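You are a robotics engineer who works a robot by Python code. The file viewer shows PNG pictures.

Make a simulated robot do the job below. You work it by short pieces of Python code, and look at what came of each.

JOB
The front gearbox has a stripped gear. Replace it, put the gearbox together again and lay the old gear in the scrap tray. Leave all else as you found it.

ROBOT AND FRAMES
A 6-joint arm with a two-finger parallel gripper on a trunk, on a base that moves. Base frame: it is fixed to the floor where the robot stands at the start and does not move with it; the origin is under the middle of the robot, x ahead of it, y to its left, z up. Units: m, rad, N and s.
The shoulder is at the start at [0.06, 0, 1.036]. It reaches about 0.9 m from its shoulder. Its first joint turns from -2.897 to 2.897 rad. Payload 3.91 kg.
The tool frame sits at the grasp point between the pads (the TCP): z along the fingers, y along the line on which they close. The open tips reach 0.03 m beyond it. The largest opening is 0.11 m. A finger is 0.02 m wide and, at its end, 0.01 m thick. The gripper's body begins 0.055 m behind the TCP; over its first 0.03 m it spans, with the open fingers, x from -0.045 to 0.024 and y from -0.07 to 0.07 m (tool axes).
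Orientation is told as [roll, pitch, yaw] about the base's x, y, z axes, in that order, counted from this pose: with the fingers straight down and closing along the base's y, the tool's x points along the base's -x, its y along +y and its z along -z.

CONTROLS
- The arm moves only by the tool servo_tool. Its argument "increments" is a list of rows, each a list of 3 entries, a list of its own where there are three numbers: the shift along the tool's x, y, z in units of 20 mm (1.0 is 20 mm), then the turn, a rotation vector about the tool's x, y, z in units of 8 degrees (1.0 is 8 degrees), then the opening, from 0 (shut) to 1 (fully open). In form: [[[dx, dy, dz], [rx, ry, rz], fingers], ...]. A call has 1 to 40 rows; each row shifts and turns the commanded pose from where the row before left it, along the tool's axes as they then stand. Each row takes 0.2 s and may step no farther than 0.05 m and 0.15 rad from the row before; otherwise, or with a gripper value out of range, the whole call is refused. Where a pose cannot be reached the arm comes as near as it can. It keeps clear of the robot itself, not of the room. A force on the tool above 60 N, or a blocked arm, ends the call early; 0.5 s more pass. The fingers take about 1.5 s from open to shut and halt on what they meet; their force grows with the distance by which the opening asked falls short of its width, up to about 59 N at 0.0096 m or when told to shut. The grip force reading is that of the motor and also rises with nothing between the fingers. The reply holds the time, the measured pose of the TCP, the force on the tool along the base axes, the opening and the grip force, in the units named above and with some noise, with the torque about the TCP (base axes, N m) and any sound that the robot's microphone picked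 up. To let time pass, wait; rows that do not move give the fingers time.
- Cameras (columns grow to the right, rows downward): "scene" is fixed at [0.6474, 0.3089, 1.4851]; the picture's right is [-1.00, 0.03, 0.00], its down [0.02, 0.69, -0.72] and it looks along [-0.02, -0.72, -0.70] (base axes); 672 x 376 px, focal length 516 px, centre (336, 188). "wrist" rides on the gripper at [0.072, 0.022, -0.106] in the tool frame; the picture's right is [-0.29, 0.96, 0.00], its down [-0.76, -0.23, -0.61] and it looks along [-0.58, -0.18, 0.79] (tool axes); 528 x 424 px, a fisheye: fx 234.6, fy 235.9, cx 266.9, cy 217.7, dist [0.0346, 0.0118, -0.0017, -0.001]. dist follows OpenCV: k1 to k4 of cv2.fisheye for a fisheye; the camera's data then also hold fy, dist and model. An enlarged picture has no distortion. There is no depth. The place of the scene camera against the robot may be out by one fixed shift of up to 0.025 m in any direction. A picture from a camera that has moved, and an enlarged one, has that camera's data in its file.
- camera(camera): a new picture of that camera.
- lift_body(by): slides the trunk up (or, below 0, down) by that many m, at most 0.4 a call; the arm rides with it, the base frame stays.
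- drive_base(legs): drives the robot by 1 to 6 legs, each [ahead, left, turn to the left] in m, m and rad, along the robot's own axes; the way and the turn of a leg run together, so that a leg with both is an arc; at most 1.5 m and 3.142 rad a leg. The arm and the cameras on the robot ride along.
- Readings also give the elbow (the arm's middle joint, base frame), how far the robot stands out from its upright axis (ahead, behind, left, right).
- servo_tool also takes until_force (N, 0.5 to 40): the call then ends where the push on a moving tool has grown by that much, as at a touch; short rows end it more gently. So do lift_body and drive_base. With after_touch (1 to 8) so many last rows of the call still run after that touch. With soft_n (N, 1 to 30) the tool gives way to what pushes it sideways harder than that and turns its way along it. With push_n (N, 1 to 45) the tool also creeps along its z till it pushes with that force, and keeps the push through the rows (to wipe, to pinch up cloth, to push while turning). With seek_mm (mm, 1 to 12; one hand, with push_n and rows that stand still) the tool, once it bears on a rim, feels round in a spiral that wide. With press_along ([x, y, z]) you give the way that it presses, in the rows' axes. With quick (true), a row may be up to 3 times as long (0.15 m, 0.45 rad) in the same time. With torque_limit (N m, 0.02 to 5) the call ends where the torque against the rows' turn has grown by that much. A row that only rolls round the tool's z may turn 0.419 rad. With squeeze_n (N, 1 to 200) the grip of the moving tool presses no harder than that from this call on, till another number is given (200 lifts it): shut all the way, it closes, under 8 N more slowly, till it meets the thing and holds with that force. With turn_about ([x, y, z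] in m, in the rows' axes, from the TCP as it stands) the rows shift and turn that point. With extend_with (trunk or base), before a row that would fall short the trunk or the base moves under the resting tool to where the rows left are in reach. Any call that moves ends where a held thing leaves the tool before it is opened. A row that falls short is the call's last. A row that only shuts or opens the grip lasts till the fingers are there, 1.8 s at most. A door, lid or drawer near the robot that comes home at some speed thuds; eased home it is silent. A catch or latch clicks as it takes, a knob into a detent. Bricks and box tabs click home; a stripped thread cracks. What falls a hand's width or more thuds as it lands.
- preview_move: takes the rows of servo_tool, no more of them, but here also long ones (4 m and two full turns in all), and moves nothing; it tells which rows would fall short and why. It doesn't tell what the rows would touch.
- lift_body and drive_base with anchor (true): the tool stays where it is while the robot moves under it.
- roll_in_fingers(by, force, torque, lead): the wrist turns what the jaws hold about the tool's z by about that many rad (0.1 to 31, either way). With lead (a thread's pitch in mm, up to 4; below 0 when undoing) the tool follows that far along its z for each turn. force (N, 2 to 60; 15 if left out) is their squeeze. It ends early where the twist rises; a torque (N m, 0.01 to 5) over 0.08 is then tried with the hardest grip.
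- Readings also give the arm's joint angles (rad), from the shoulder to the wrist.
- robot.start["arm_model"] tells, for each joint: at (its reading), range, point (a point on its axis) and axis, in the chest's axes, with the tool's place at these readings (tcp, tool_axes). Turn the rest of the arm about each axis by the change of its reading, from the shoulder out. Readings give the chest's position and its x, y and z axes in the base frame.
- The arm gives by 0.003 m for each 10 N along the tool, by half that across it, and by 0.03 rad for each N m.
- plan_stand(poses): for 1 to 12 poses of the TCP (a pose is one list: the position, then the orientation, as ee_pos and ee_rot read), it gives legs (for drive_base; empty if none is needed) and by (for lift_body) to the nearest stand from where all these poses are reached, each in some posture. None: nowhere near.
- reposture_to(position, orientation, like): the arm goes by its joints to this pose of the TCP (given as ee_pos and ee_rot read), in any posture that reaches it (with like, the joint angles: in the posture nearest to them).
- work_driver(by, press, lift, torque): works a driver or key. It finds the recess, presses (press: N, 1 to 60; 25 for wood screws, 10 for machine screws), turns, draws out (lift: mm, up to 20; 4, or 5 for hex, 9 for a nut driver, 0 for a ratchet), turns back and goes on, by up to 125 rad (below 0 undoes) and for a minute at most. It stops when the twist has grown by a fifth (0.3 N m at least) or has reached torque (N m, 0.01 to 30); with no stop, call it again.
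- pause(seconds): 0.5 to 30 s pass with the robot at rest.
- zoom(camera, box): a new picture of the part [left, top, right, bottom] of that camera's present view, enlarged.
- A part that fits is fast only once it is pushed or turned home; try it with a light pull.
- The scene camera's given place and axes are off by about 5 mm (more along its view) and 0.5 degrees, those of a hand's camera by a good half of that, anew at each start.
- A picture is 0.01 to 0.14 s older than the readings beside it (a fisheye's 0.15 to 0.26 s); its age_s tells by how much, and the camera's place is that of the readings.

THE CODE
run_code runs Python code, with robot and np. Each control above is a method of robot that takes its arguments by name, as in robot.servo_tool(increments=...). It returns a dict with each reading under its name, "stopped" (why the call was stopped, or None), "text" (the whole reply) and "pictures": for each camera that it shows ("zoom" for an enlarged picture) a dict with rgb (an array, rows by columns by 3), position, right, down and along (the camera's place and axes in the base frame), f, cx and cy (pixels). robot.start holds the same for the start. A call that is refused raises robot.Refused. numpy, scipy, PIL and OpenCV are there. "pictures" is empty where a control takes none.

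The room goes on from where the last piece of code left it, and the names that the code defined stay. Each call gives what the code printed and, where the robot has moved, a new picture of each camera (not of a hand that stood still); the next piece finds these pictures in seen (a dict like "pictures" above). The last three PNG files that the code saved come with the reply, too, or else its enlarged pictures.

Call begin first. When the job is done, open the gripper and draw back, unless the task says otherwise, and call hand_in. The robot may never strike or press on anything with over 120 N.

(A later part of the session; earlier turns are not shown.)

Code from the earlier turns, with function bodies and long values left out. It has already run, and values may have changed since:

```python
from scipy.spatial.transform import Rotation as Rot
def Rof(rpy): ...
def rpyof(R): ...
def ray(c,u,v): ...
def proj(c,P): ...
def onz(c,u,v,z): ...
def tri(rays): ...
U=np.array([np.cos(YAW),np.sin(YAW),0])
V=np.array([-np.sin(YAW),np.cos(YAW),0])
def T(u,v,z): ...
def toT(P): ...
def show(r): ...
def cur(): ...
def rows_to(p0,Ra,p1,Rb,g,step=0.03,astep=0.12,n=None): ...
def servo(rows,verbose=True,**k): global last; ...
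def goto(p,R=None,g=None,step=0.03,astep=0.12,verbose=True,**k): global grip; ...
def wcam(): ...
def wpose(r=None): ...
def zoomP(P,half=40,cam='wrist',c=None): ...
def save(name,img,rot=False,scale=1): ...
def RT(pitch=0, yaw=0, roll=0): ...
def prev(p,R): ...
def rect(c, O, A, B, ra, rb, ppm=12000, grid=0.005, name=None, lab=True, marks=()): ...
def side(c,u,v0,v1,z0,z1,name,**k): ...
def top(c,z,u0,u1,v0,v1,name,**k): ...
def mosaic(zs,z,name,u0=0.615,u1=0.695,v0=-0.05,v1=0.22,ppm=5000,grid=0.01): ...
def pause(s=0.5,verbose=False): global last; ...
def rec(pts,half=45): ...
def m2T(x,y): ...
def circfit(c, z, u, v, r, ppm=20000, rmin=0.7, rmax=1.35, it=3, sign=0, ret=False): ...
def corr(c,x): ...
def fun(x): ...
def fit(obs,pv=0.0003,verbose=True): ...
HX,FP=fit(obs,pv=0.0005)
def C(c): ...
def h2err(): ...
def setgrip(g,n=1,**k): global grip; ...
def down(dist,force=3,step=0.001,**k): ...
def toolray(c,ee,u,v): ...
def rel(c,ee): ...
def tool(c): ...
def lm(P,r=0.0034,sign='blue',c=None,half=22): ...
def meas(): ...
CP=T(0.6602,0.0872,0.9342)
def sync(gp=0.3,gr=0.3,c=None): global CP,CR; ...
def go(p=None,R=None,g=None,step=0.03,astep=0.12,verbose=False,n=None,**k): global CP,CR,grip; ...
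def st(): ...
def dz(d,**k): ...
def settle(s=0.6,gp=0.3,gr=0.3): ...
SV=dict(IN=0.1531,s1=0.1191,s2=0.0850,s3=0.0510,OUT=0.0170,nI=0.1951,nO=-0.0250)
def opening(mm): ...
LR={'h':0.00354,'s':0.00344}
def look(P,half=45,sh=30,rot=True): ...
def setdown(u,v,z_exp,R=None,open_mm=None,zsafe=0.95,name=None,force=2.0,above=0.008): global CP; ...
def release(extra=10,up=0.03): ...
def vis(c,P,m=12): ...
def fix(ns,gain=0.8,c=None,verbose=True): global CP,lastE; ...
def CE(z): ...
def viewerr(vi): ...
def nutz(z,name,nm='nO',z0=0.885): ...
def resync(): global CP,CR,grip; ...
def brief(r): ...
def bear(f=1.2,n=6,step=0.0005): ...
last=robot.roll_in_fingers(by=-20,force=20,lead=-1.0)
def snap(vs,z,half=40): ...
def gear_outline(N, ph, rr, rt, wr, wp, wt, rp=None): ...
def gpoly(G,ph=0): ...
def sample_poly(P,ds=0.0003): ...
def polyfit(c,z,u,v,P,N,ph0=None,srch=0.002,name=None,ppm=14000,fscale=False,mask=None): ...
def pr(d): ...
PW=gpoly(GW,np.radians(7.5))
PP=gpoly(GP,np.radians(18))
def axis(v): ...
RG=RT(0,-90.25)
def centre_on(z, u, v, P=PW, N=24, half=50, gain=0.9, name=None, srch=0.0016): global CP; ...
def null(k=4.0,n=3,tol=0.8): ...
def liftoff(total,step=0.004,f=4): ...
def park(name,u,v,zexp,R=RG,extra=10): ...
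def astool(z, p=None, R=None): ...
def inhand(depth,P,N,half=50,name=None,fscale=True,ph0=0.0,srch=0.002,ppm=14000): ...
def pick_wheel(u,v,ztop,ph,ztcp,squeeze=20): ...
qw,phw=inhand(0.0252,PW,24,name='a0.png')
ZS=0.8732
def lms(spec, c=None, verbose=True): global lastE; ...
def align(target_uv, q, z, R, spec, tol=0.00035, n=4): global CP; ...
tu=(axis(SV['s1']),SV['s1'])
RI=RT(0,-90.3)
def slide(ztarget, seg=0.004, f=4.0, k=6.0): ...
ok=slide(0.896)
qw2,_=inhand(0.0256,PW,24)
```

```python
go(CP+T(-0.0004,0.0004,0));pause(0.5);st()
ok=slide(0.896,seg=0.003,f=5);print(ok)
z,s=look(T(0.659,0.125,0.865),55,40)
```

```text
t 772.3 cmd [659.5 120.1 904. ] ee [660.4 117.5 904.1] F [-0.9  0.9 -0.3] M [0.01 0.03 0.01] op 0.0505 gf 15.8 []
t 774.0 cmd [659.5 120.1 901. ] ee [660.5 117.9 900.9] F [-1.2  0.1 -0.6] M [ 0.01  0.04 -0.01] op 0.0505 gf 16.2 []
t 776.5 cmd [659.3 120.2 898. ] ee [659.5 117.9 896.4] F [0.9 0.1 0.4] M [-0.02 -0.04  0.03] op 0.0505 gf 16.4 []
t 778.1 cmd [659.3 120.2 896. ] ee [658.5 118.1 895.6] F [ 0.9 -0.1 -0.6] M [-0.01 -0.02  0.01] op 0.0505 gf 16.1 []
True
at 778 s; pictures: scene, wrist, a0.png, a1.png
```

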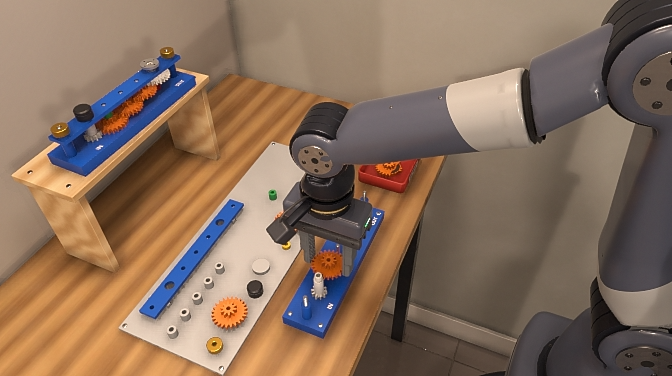

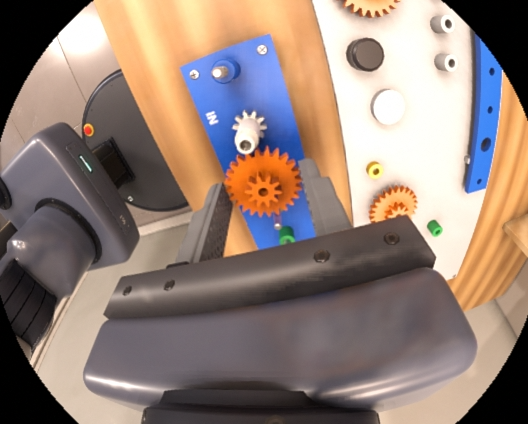

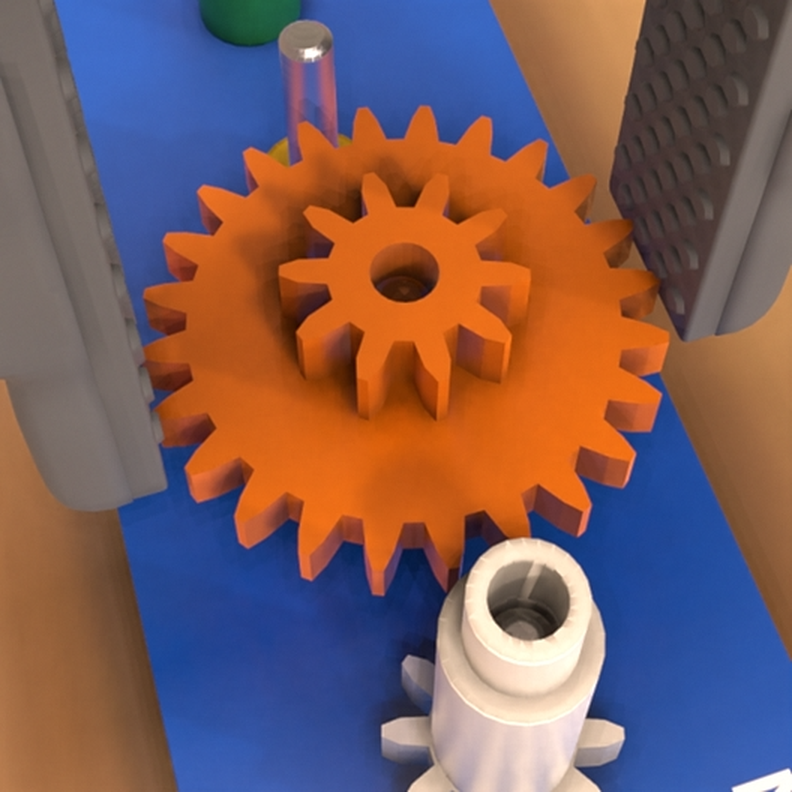

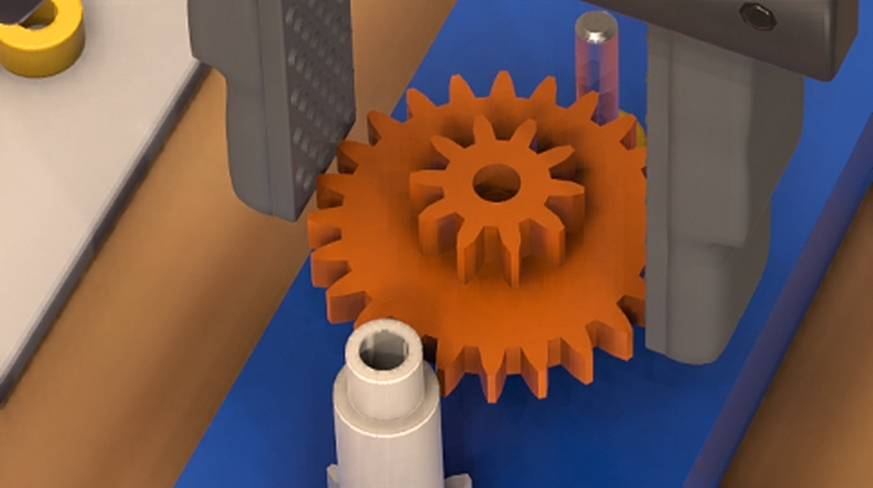

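```python
ok=slide(0.880,seg=0.004,f=5);print(ok)
if ok: ok=slide(0.869,seg=0.002,f=4);print(ok)
z,s=look(T(0.659,0.13,0.846),55,40)
```

```text
t 779.9 cmd [659.3 120.2 892. ] ee [659.  119.4 891.8] F [-0.6 -0.9 -0.7] M [-0.04  0.01  0.03] op 0.0505 gf 15.8 []
t 782.6 cmd [659.2 120.  888. ] ee [660.8 118.7 887.2] F [-1.2  0.1 -0.4] M [-0.03  0.05  0.05] op 0.0505 gf 15.9 []
t 785.3 cmd [659. 120. 884.] ee [660.1 120.7 882.7] F [-0.1 -0.4 -0.4] M [-0.01 -0.   -0.01] op 0.0505 gf 15.8 []
t 787.0 cmd [659. 120. 880.] ee [658.1 117.9 879.3] F [ 1.1 -0.5  0.2] M [ 0.01 -0.06  0.01] op 0.0505 gf 16.2 []
True
t 789.2 cmd [659.1 119.9 878. ] ee [659.6 117.3 876.3] F [ 1.7 -0.3  0.3] M [-0.03 -0.06 -0.03] op 0.0504 gf 15.9 []
t 791.3 cmd [659.4 119.9 876. ] ee [660.  117.9 873.6] F [-0.5 -1.   0.3] M [-0.04  0.02  0.03] op 0.0504 gf 16.3 []
t 793.6 cmd [659.3 119.7 874. ] ee [659.1 118.4 872.6] F [-1.3 -0.4  0.2] M [-0.03  0.02  0.01] op 0.0504 gf 16.3 []
t 795.8 cmd [659.1 119.7 872. ] ee [658.4 118.3 871.2] F [-0.3 -0.5  2.4] M [-0.02  0.12  0.02] op 0.0505 gf 16.0 []
t 797.2 cmd [659.1 119.7 871.5] ee [658.2 118.2 871.5] F [0.5 0.3 0. ] M [-0.02  0.   -0.01] op 0.0505 gf 16.6 ["stopped in row 3: the force on the tool changed by as much as was asked; the commanded pose now lies on the row's line, as far along as the tool got"]
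t 797.7 cmd [659.1 119.7 871.5] ee [658.2 118.2 871.6] F [-0.2 -0.1  0.1] M [ 0.    0.02 -0.02] op 0.0505 gf 15.8 []
False
at 798 s; pictures: scene, wrist, a0.png, a1.png
```

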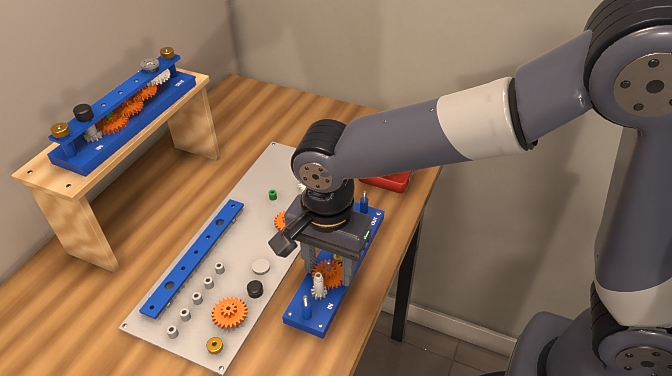

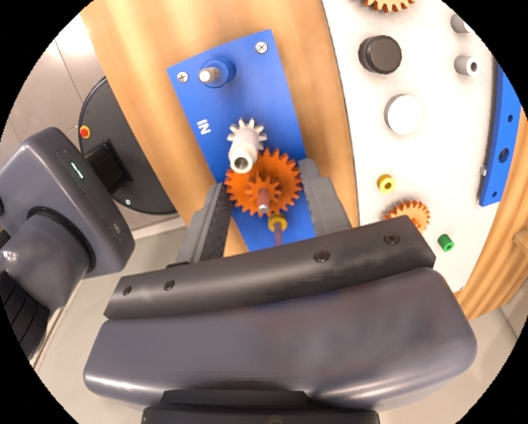

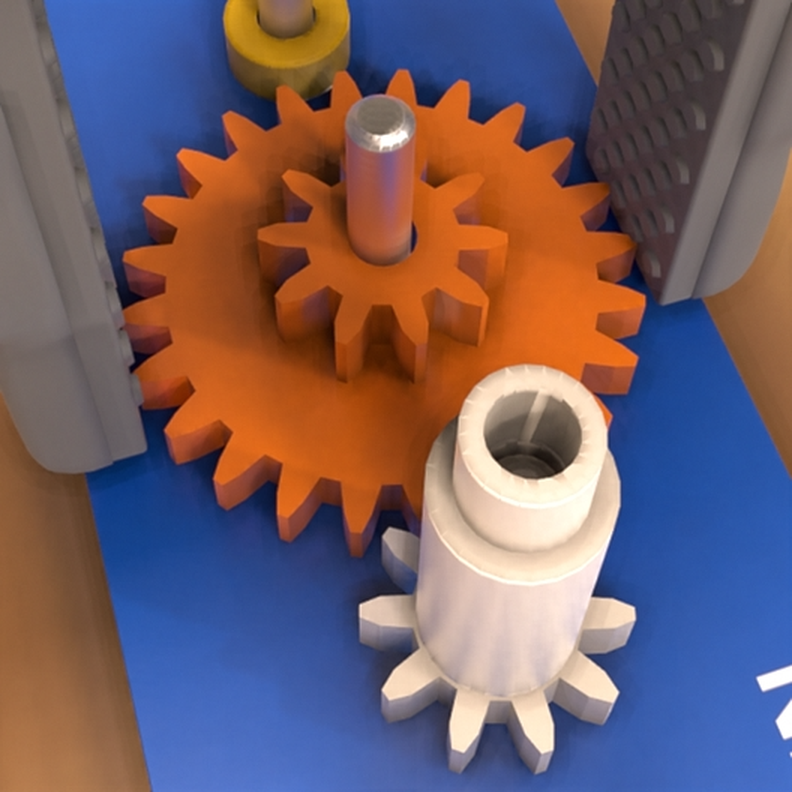

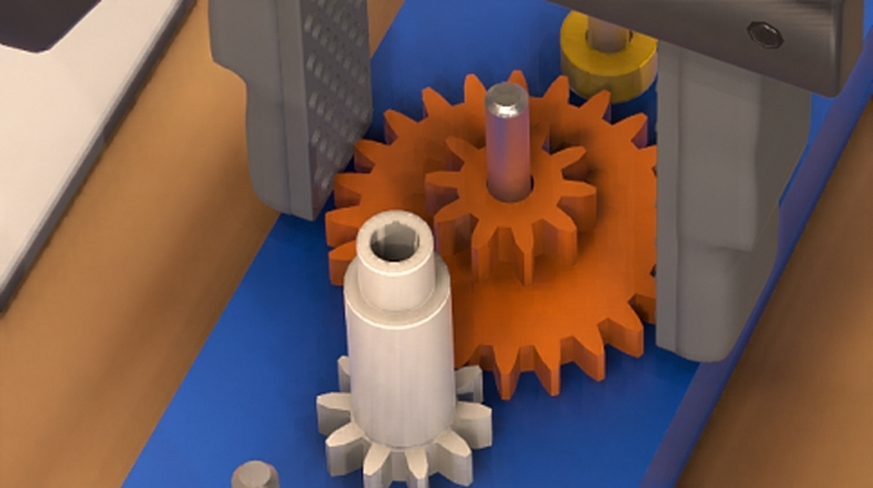

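```python
release(10,0.0);dz(0.02,step=0.005);dz(0.05,step=0.015);pause(0.6)
c=wcam();z=C(zoomP(T(0.659,0.13,0.846),45,c=c));pr(polyfit(z,0.8455,axis(SV['s1']),SV['s1'],PW,24,fscale=True));pr(polyfit(z,0.8535,axis(SV['s1']),SV['s1'],PP,10,fscale=True));pr(polyfit(z,0.8463,axis(SV['IN']),SV['IN'],PP,10,fscale=True))
save('a2.png',z['rgb'],rot=True,scale=1.3)
go(T(0.7655,0.2328,0.945),RG,g=opening(62));go(T(0.7655,0.2328,0.90),RG,step=0.015);settle(0.5,0.4,0.4)
pick_wheel(0.7655,0.2328,0.840,-0.35,0.8638)
dz(0.004,step=0.002,until_force=4);dz(0.03,step=0.01);pause(0.6);st()
qw,phw=inhand(0.024,PW,24)
qp,php=inhand(0.016,PP,10,half=30,ppm=20000)
go(np.r_[CP[:2],0.945],step=0.02)
tu=(axis(SV['s2']),SV['s2'])
go(T(*tu,0.945),RI);settle(0.5,0.3,0.5);go(T(*tu,0.920),RI,step=0.01);settle(0.5,0.3,0.5)
align(tu,qw,0.920,RI,['Ps1','ts1','BIN'],tol=0.0006,n=1)
zt_=0.874+qw[2]+0.006+0.002
go(np.r_[CP[:2],zt_],RI,step=0.004,until_force=3)
c=align(tu,qw,zt_,RI,['Ps1','ts1','BIN'],tol=0.0005,n=3)
z,s=look(T(0.659,0.095,0.87),55,40)
```

```text
t 798.7 cmd [659.1 119.7 871.5] ee [658.7 118.6 871.1] F [ 0.3 -0.2  0.4] M [0.01 0.03 0.01] op 0.0605 gf 0.0 []
{'u': 659.381, 'v': 119.636, 'ph': -0.488, 'sc': 1.003, 'q': 0.879}
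{'u': 659.399, 'v': 119.726, 'ph': -0.431, 'sc': 1.003, 'q': 0.772}
{'u': 659.738, 'v': 153.286, 'ph': 0.067, 'sc': 1.011, 'q': 0.749}
{'u': 766.761, 'v': 231.672, 'ph': -0.305, 'sc': 1.0, 'q': 0.757}
fix [-0.18 -0.86 -0.24]
t 808.5 cmd [765.5 232.8 863.8] ee [765.  231.7 862.7] F [ 0.2  0.1 -0. ] M [-0.03 -0.    0.01] op 0.062 gf 0.1 []
{'u': 764.752, 'v': 234.29, 'ph': -0.362, 'sc': 1.0, 'q': 0.754}
fix [ 0.09 -0.1  -0.19]
t 811.3 cmd [765.5 232.8 863.8] ee [766.  231.6 864.2] F [ 0.3 -0.3  2.3] M [-0.01 -0.09 -0.02] op 0.0506 gf 16.9 []
t 814.0 cmd [765.5 232.8 897.8] ee [764.5 231.2 897.9] F [ 0.2 -0.  -0.3] M [-0.   -0.01  0.03] op 0.0506 gf 16.8 []
in hand (tool mm) [-0.11  0.17 24.43] phase 0.26 q 0.8
in hand (tool mm) [ 0.04  0.25 16.26] phase 0.26 q 0.84
 [ph -0.45 q 0.87] Ps1[0.88 1.45]; [q 0.57] ts1[0.57 1.65]X; [r 3.22] BIN[1.18 1.  ];
  off by [-0.13 -1.07] z 920.2 rot [0.12 0.12 0.14]
 [ph -0.48 q 0.87] Ps1[ 0.3  -0.42]; [q 0.56] ts1[ 0.03 -0.18]X; [r 3.22] BIN[ 0.62 -0.77];
  off by [ 0.37 -0.67] z 920.0 rot [0.15 0.13 0.06]
 [ph -0.33 q 0.84] Ps1[-1.16  1.04]; [q 0.55] ts1[-1.39  1.3 ]X; [r 3.24] BIN[-0.89  0.81];
  off by [ 0.16 -0.04] z 906.2 rot [0.14 0.13 0.17]
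at 822 s; pictures: scene, wrist, a2.png, a0.png, a1.png
```

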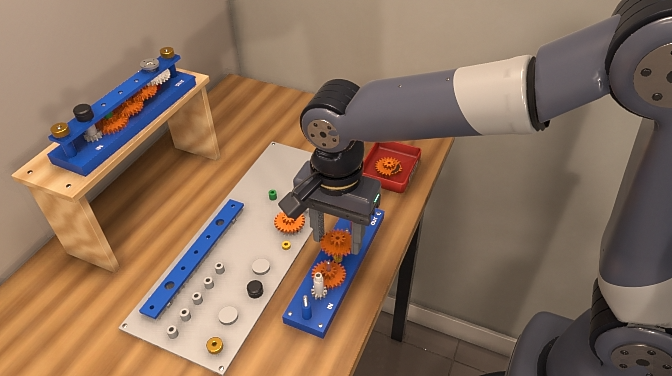

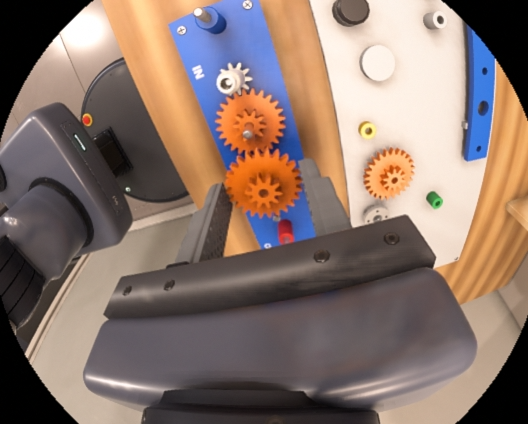

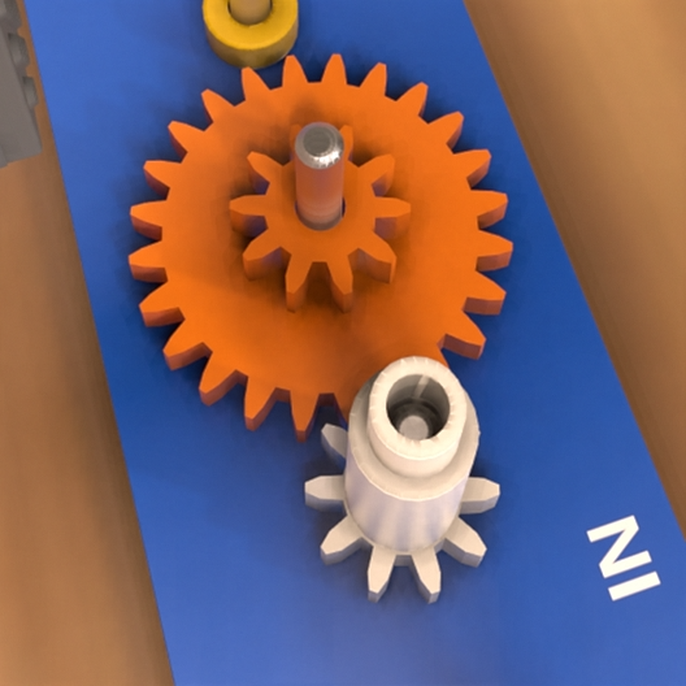

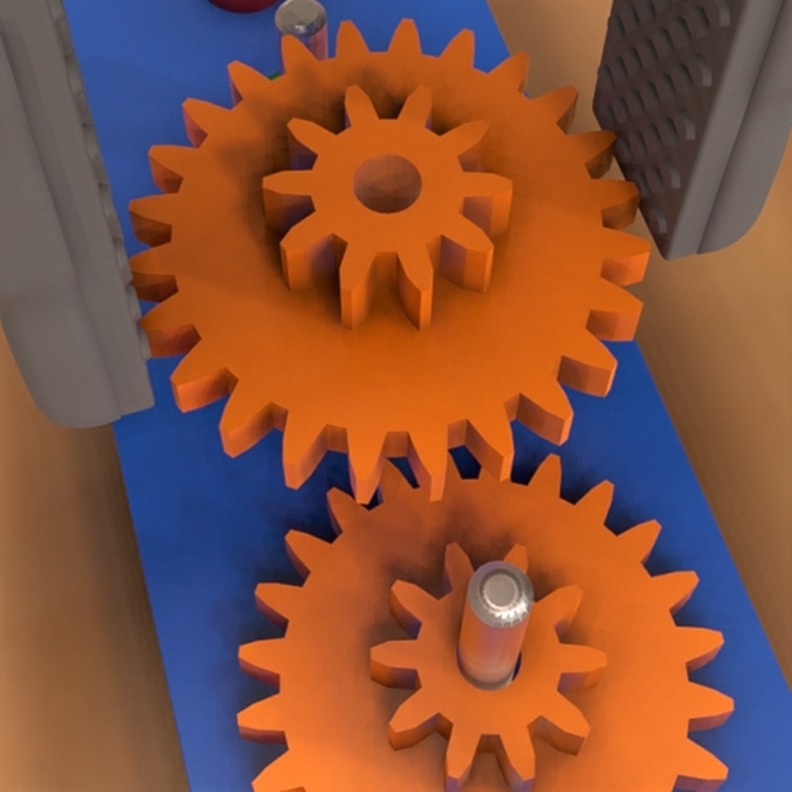

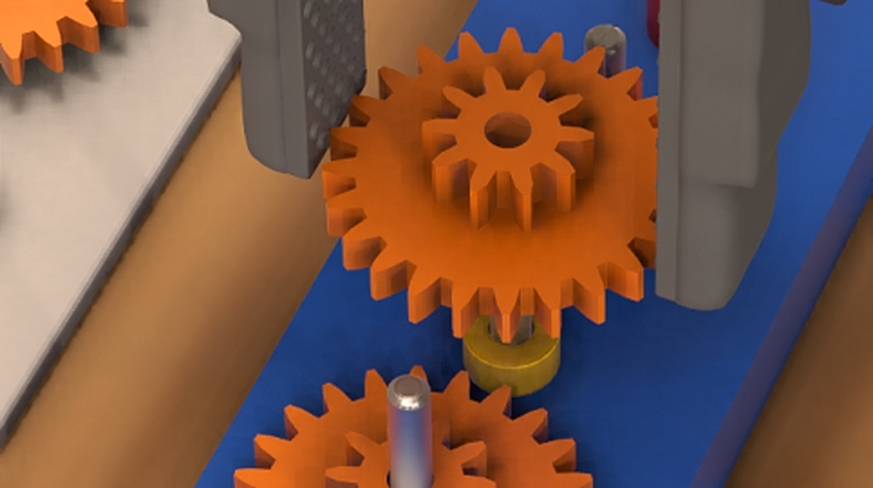

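```python
def insert(zseat,seg=0.004,f=5,tries=3):
    # slides down to just above the seat, retrying after light stops
    for t in range(tries+1):
        if slide(zseat+0.0015,seg=seg,f=f): break
        F=np.array(last['mean force']);F[2]=0
        if t==tries: return False
        if np.linalg.norm(F)>0.6: go(CP+F/4/1000);pause(0.5)
    slide(zseat-0.002,seg=0.002,f=3.5);return True
ok=insert(0.8465+qw[2]+0.006);print(ok)
z,s=look(T(0.659,0.095,0.853),55,40)
```

```text
t 823.9 cmd [659.7  85.9 902.4] ee [659.4  83.6 902.7] F [0.1 0.7 0.8] M [ 0.01 -0.    0.01] op 0.0506 gf 16.5 []
t 825.7 cmd [659.7  85.9 898.4] ee [659.4  85.1 897.7] F [ 0.9  0.1 -0.2] M [ 0.03 -0.01  0.  ] op 0.0506 gf 16.9 []
t 827.4 cmd [659.7  85.9 894.4] ee [660.5  84.8 894.2] F [-0.2  0.1 -0.5] M [ 0.    0.01 -0.01] op 0.0506 gf 17.1 []
t 829.2 cmd [659.7  85.9 890.4] ee [658.9  84.7 888.7] F [-0.5  1.1  0. ] M [ 0.03  0.   -0.01] op 0.0506 gf 16.4 []
t 831.8 cmd [659.6  86.1 886.4] ee [660.5  84.4 887.2] F [-1.7  0.6  0.6] M [0.02 0.04 0.03] op 0.0506 gf 17.0 []
t 834.4 cmd [659.3  86.2 882.4] ee [659.7  85.3 881.7] F [-0.1  0.3 -0.4] M [-0.02  0.01 -0.02] op 0.0506 gf 16.3 []
t 836.2 cmd [659.3  86.2 878.4] ee [659.7  85.2 879.2] F [-0.2  0.2 -0.1] M [-0.01  0.    0.02] op 0.0506 gf 17.3 []
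t 837.6 cmd [659.3  86.2 876.4] ee [660.6  84.6 876.3] F [1.3 0.7 1. ] M [-0.01 -0.03  0.02] op 0.0506 gf 16.5 ["stopped in row 3: the force on the tool changed by as much as was asked; the commanded pose now lies on the row's line, as far along as the tool got"]
t 838.1 cmd [659.3  86.2 876.4] ee [660.5  84.5 876.3] F [ 0.5 -0.   1.1] M [-0.01 -0.04  0.05] op 0.0506 gf 16.9 []
True
at 838 s; pictures: scene, wrist, a0.png, a1.png
```

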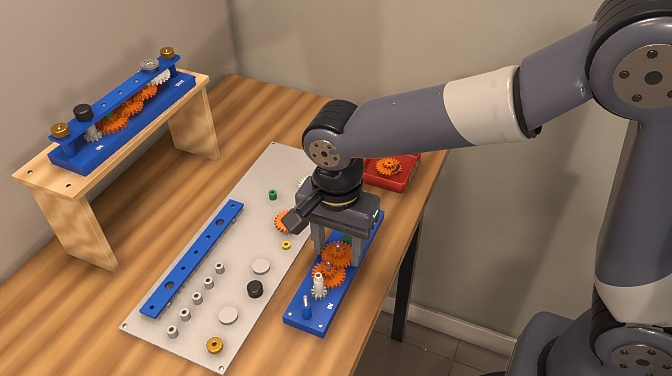

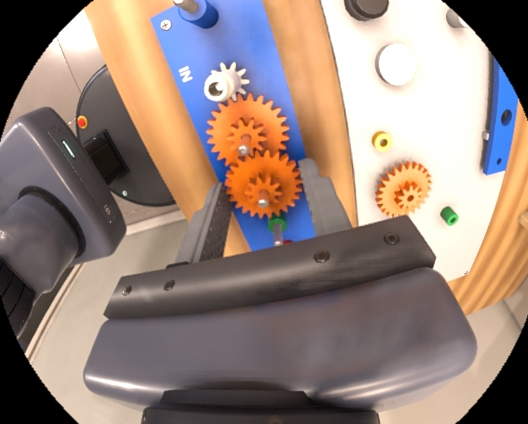

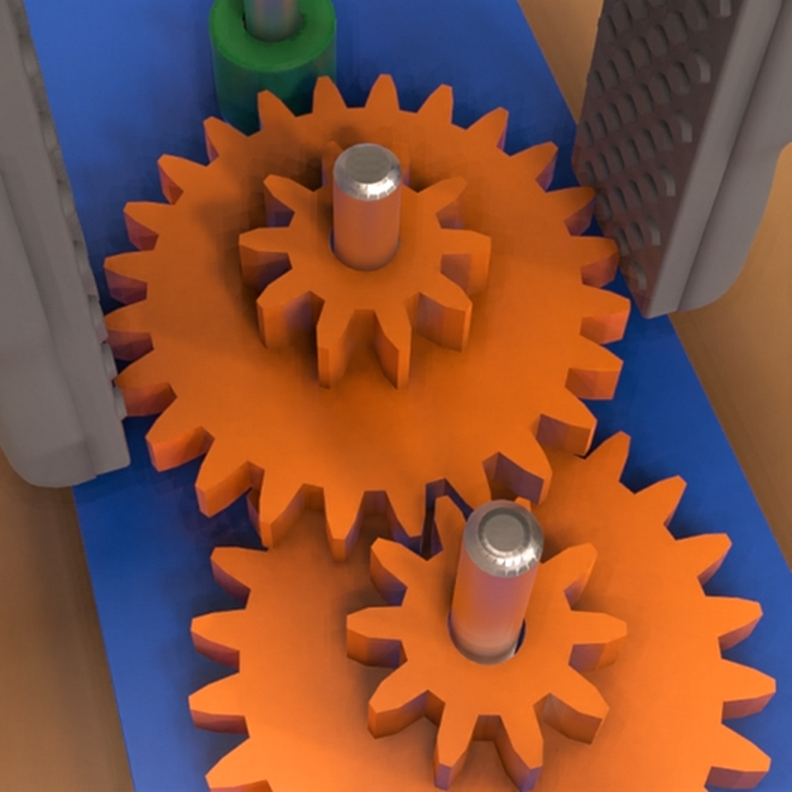

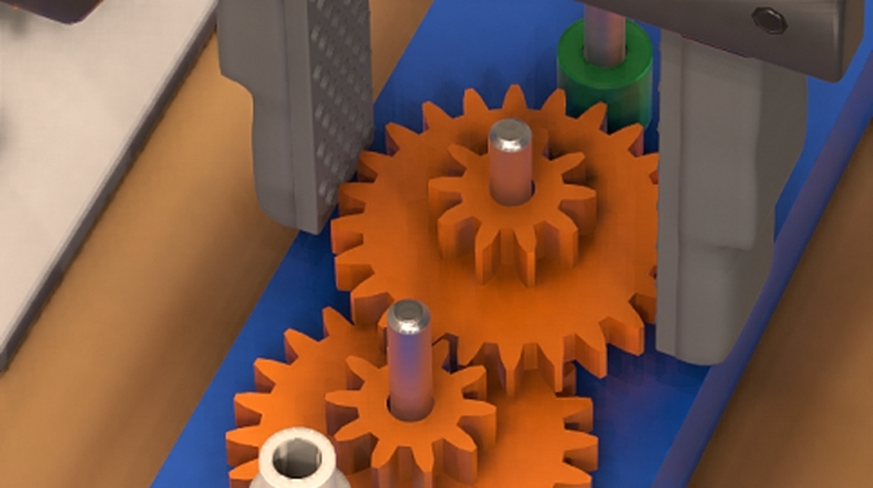

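```python
def away():
    release(10,0.0);dz(0.02,step=0.005);go(np.r_[CP[:2],0.945],step=0.015);pause(0.6)
def fetch_wheel(u,v,ztcp=0.8632):
    go(T(u,v,0.945),RG,g=opening(62));go(T(u,v,0.90),RG,step=0.015);settle(0.5,0.4,0.4)
    pick_wheel(u,v,0.840,-0.35,ztcp)
    dz(0.004,step=0.002,until_force=4);dz(0.03,step=0.01);pause(0.6);st()
    q,ph=inhand(0.0235,PW,24);go(np.r_[CP[:2],0.945],step=0.02);return q,ph
def over(k,q,bottom,spec,ztip=0.874,R=None):
    R=RI if R is None else R
    tu=(axis(SV[k]),SV[k]);zt_=ztip+bottom+0.002
    go(T(*tu,max(0.945,zt_+0.03)),R);settle(0.5,0.3,0.5);go(T(*tu,zt_+0.014),R,step=0.01);settle(0.5,0.3,0.5)
    align(tu,q,zt_+0.014,R,spec,tol=0.0006,n=1)
    go(np.r_[CP[:2],zt_],R,step=0.004,until_force=3)
    return align(tu,q,zt_,R,spec,tol=0.0005,n=3)
away()
qw,phw=fetch_wheel(0.7665,0.0418)
over('s3',qw,qw[2]+0.006,['Ps2','Ps1'])
z,s=look(T(0.659,0.06,0.87),55,40)
```

```text
t 839.2 cmd [659.3  86.2 876.4] ee [660.9  85.  875.9] F [ 0.3 -0.4  0.3] M [-0.01 -0.02 -0.02] op 0.0604 gf 0.1 []
{'u': 765.596, 'v': 41.326, 'ph': -0.356, 'sc': 1.0, 'q': 0.721}
fix [ 1.38 -0.59  0.39]
t 848.7 cmd [766.5  41.8 863.2] ee [765.7  40.1 861.3] F [-0.3 -0.4  0.3] M [0.03 0.01 0.01] op 0.0625 gf 0.0 []
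{'u': 765.651, 'v': 43.984, 'ph': -0.423, 'sc': 1.0, 'q': 0.765}
fix [ 0.3  -1.13 -0.24]
t 852.5 cmd [766.5  41.8 863.2] ee [763.9  41.6 862.3] F [ 0.3 -0.2  0. ] M [ 0.01 -0.03 -0.03] op 0.0505 gf 16.5 []
t 855.2 cmd [766.5  41.8 897.2] ee [764.9  41.5 897.3] F [-0.3  0.   0. ] M [0.02 0.01 0.  ] op 0.0505 gf 15.9 []
in hand (tool mm) [-0.19  0.12 22.31] phase 0.17 q 0.78
 [ph -0.15 q 0.90] Ps2[-0.15 -0.71]; [ph -0.54 q 0.91] Ps1[ 0.03 -0.38];
  off by [-1.27  0.47] z 916.8 rot [-0.43 -0.02  0.13]
 [ph 0.02 q 0.89] Ps2[ 0.02 -0.79]; [ph -0.44 q 0.90] Ps1[ 0.16 -0.21];
  off by [-0.18  0.08] z 918.4 rot [-0.39 -0.04  0.23]
 [ph 0.00 q 0.89] Ps2[-0.9   0.04]; [ph -0.48 q 0.90] Ps1[-0.77  0.52];
  off by [-0.1  -0.42] z 905.0 rot [ 0.21 -0.09  0.21]
at 863 s; pictures: scene, wrist, a0.png, a1.png
```

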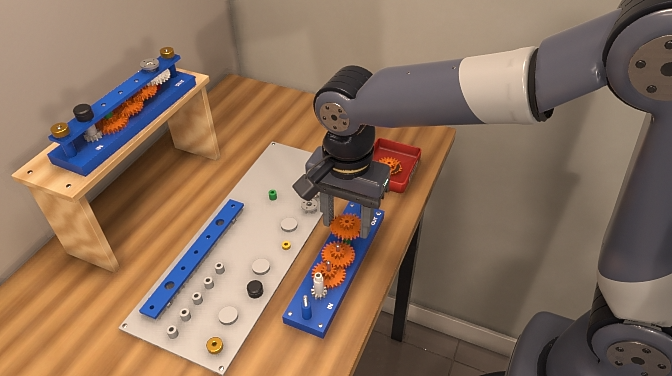

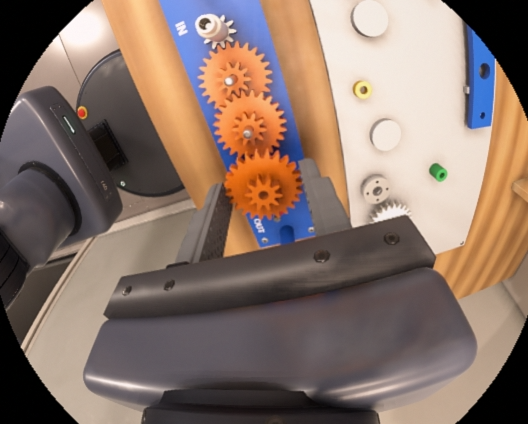

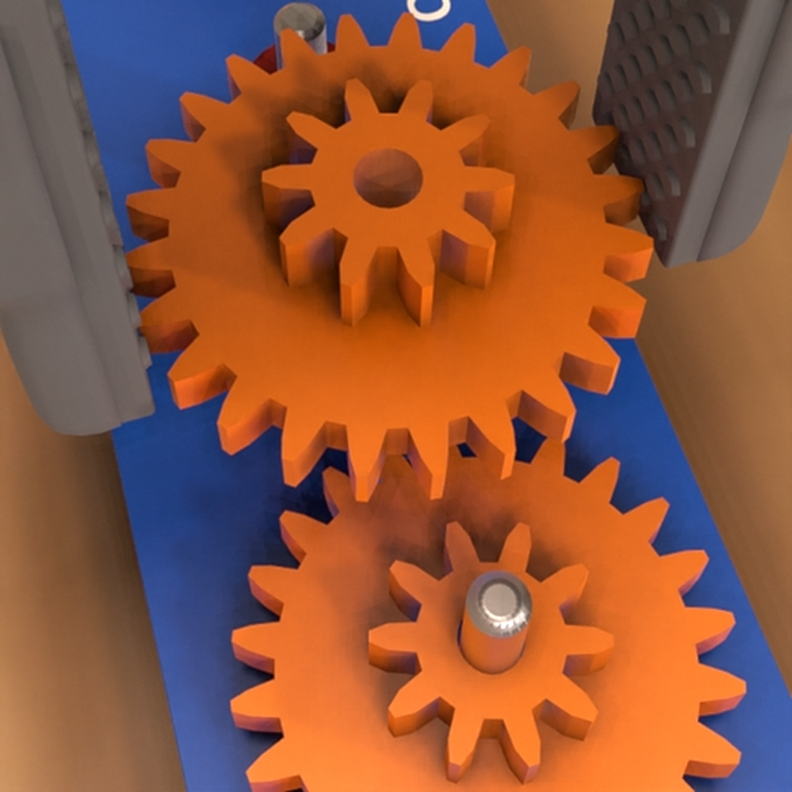

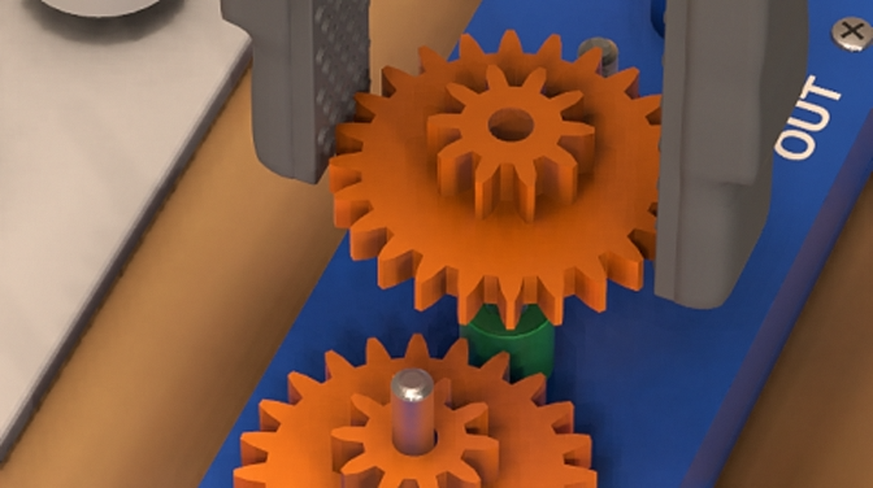

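```python
go(CP+V*0.0002)
ok=insert(0.8535+qw[2]+0.006);print(ok,0.8535+qw[2]+0.006)
z,s=look(T(0.659,0.06,0.86),55,40)
```

```text
t 864.8 cmd [659.8  50.9 900.3] ee [660.1  50.2 900.9] F [ 0.  -0.1  0.1] M [-0.    0.01 -0.02] op 0.0505 gf 16.9 []
t 866.6 cmd [659.8  50.9 896.3] ee [660.   51.5 896.6] F [-0.4 -0.4  0. ] M [0.01 0.04 0.  ] op 0.0505 gf 16.2 []
t 868.2 cmd [659.8  50.9 892.3] ee [659.   50.8 893.6] F [ 0.4 -0.1 -0.1] M [ 0.01 -0.   -0.01] op 0.0505 gf 16.1 []
t 870.0 cmd [659.8  50.9 888.3] ee [658.1  49.  888.9] F [-1.2 -1.1  0.3] M [-0.04  0.02 -0.04] op 0.0505 gf 16.4 []
t 872.5 cmd [659.6  50.7 884.3] ee [659.7  50.3 885.8] F [-0.3  0.2 -0.2] M [-0.01 -0.02 -0.02] op 0.0505 gf 15.7 []
t 873.9 cmd [659.6  50.7 883.3] ee [660.2  50.6 883.8] F [ 0.3  0.1 -0.1] M [-0.   -0.01 -0.03] op 0.0505 gf 16.4 []
t 875.5 cmd [659.6  50.7 881.3] ee [658.5  49.9 882.3] F [ 0.6  0.4 -0.2] M [ 0.05  0.01 -0.02] op 0.0505 gf 16.7 []
t 876.6 cmd [659.6  50.7 879.8] ee [659.   50.1 882.1] F [ 0.1 -0.5  0.3] M [ 0.02 -0.05  0.  ] op 0.0505 gf 16.4 []
True 0.8818134718875479
at 877 s; pictures: scene, wrist, a0.png, a1.png
```

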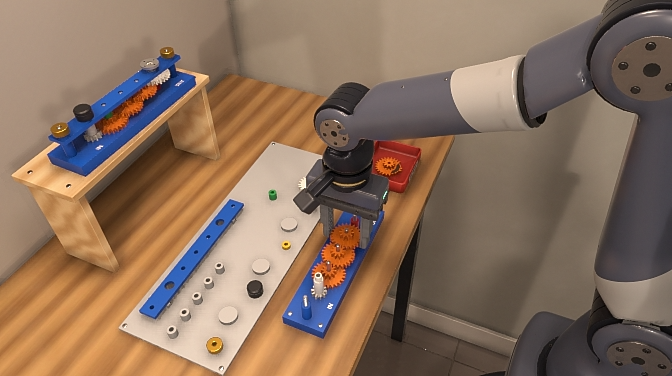

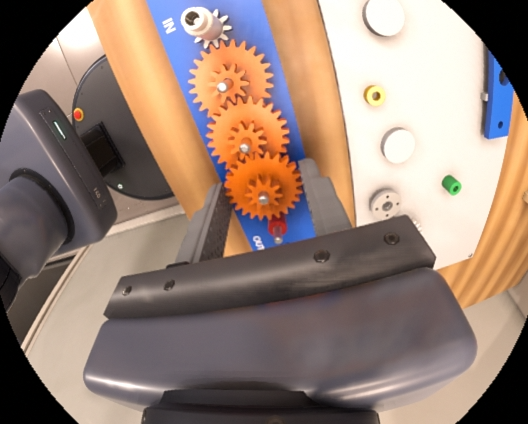

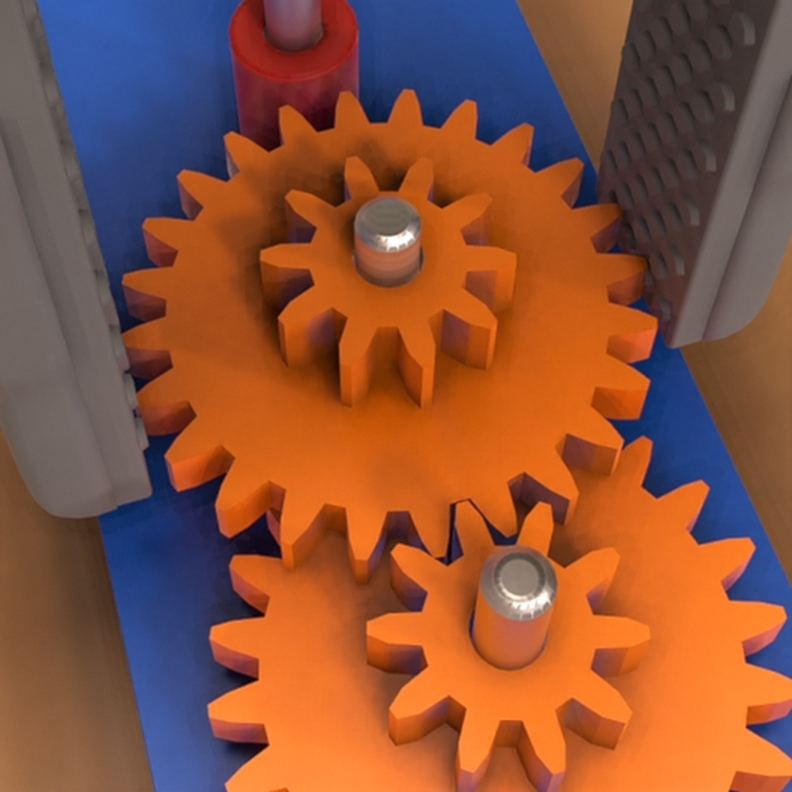

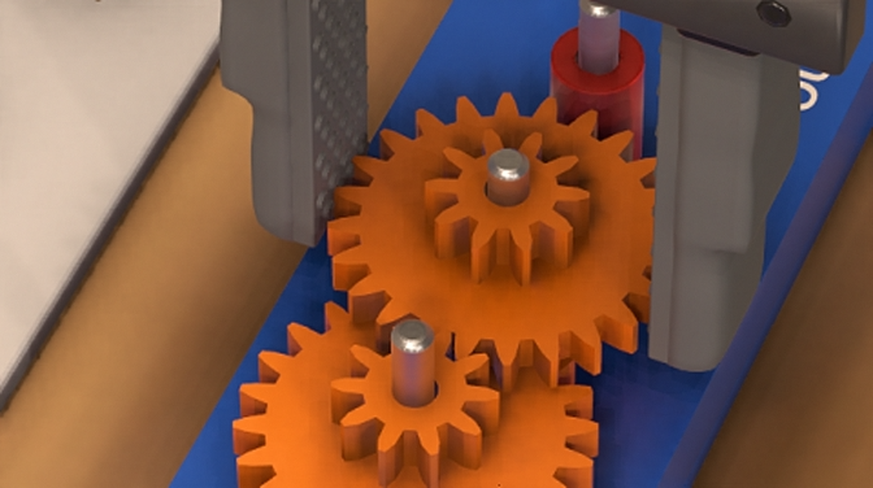

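```python
print(bear(1.5));st()
away();print(sync(0.5,0.3))
qw,phw=fetch_wheel(0.7652,-0.0508,0.8635)
over('OUT',qw,qw[2]+0.006,['Ps3','Ps2'])
z,s=look(T(0.659,0.03,0.87),55,40)
```

```text
True
t 877.4 cmd [659.6  50.7 879.3] ee [658.8  50.1 882. ] F [0.6 0.6 3.7] M [-0.05 -0.01  0.  ] op 0.0505 gf 15.9 []
t 878.5 cmd [659.6  50.7 879.3] ee [658.7  49.9 879. ] F [ 0.5 -0.4 -0.3] M [-0.   -0.01 -0.02] op 0.0605 gf 0.1 []
(array([-1.3783,  0.0009, -0.1421]), array([ 0.0055, -0.005 ,  0.0034]))
{'u': 766.338, 'v': -49.42, 'ph': -0.488, 'sc': 1.0, 'q': 0.872}
fix [-1.36  0.45 -0.69]
t 888.0 cmd [765.2 -50.8 863.5] ee [765.4 -53.  863.7] F [-0.  -0.3  0. ] M [0.01 0.   0.02] op 0.0626 gf 0.0 []
{'u': 766.253, 'v': -49.49, 'ph': -0.419, 'sc': 1.0, 'q': 0.889}
fix [-0.38 -1.38  0.12]
t 891.2 cmd [765.2 -50.8 863.5] ee [764.8 -51.5 864.8] F [0.3 0.6 2. ] M [ 0.01  0.02 -0.01] op 0.0503 gf 16.5 []
t 894.1 cmd [765.2 -50.8 897.5] ee [764.8 -51.2 898.1] F [ 0.1 -0.1  0. ] M [-0.01  0.05 -0.02] op 0.0503 gf 16.2 []
in hand (tool mm) [ 0.28  0.17 24.  ] phase 0.23 q 0.78
 [ph 0.13 q 0.92] Ps3[-0.95 -0.59]; [ph 0.03 q 0.91] Ps2[-1.14 -1.48];
  off by [0.16 0.87] z 921.2 rot [-0.13 -0.01  0.21]
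 [ph 0.15 q 0.91] Ps3[ 0.02 -0.33]; [ph 0.04 q 0.91] Ps2[-0.17 -1.11];
  off by [ 0.17 -0.08] z 921.2 rot [-0.15 -0.02  0.22]
 [ph 0.12 q 0.90] Ps3[-0.88  0.95]; [ph 0.02 q 0.89] Ps2[-1.05  0.02];
  off by [1.05 0.27] z 907.2 rot [-0.18  0.03  0.2 ]
 [ph 0.11 q 0.91] Ps3[-0.04  1.2 ]; [ph 0.04 q 0.90] Ps2[-0.23  0.34];
  off by [0.28 0.01] z 907.6 rot [-0.14  0.06  0.2 ]
at 903 s; pictures: scene, wrist, a0.png, a1.png
```

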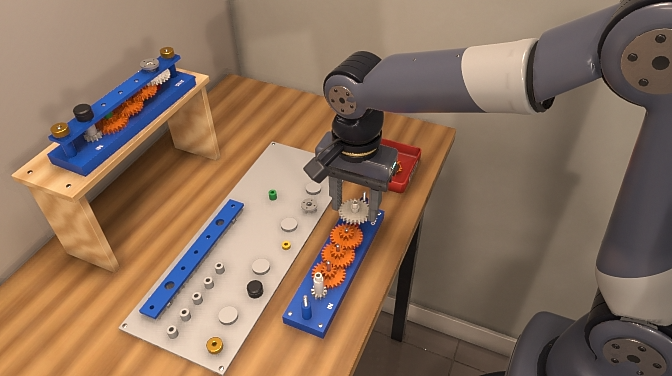

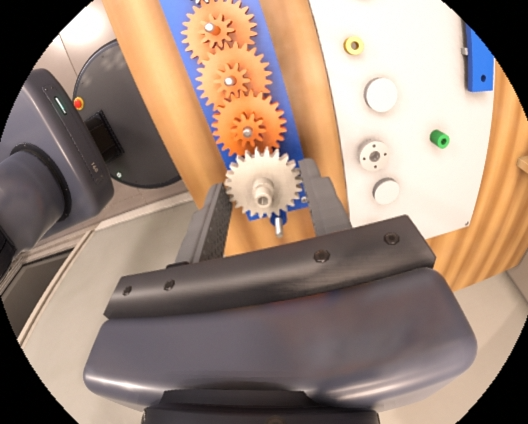

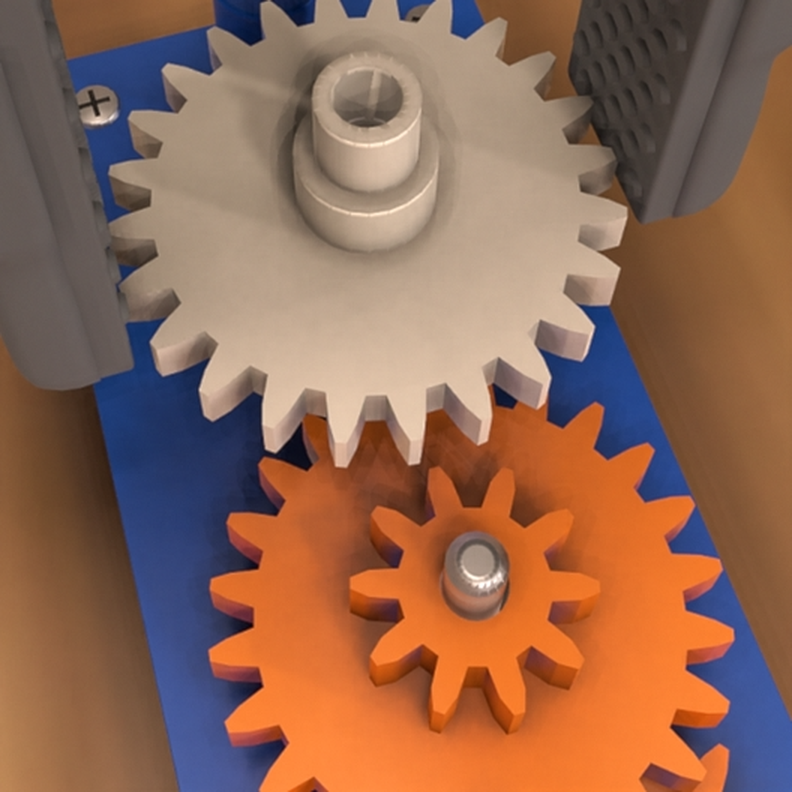

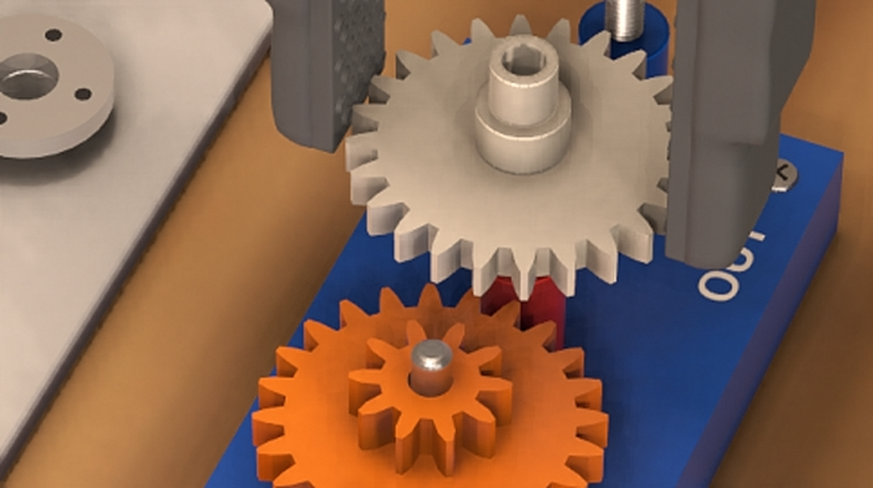

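```python
ok=insert(0.8605+qw[2]+0.006,seg=0.003);print(ok,0.8605+qw[2]+0.006)
if ok: print(bear(1.5));st()
z,s=look(T(0.659,0.03,0.866),55,40)
```

```text
t 904.8 cmd [657.8  16.  903. ] ee [658.4  15.5 902.6] F [0.5 0.5 0. ] M [-0.01 -0.    0.01] op 0.0503 gf 16.5 []
t 906.6 cmd [657.8  16.  900. ] ee [658.3  14.7 900.3] F [-0.2  1.2  0.3] M [ 0.06 -0.01  0.01] op 0.0503 gf 16.7 []
t 908.9 cmd [657.8  16.2 897. ] ee [659.   15.1 896.5] F [-2.2  1.3  0.1] M [-0.01  0.07  0.  ] op 0.0503 gf 15.9 []
t 911.6 cmd [657.4  16.4 894. ] ee [658.1  16.  893.8] F [-0.6 -0.9 -0.2] M [-0.04  0.01  0.01] op 0.0503 gf 16.0 []
t 913.7 cmd [657.3  16.2 892. ] ee [658.9  16.9 891.3] F [ 1.1 -0.5  0.8] M [-0.01 -0.04 -0.02] op 0.0503 gf 16.6 []
t 915.8 cmd [657.5  16.2 890. ] ee [658.7  16.  890.8] F [1.6 0.2 0.4] M [ 0.01 -0.04 -0.01] op 0.0503 gf 16.7 []
t 917.8 cmd [657.8  16.2 889.3] ee [659.1  17.6 889.3] F [-2.2 -0.9  1.1] M [-0.02  0.02  0.  ] op 0.0503 gf 16.3 ["stopped in row 2: the force on the tool changed by as much as was asked; the commanded pose now lies on the row's line, as far along as the tool got"]
t 918.4 cmd [657.8  16.2 889.3] ee [659.2  17.6 889.3] F [-1.3 -0.3  1.5] M [-0.04  0.03 -0.02] op 0.0503 gf 16.6 []
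True 0.890499155609572
True
t 920.7 cmd [657.8  16.2 887.8] ee [658.9  17.5 889.3] F [ 0.5 -0.3  3.2] M [-0.01 -0.02  0.  ] op 0.0503 gf 16.6 []
at 921 s; pictures: scene, wrist, a0.png, a1.png
```

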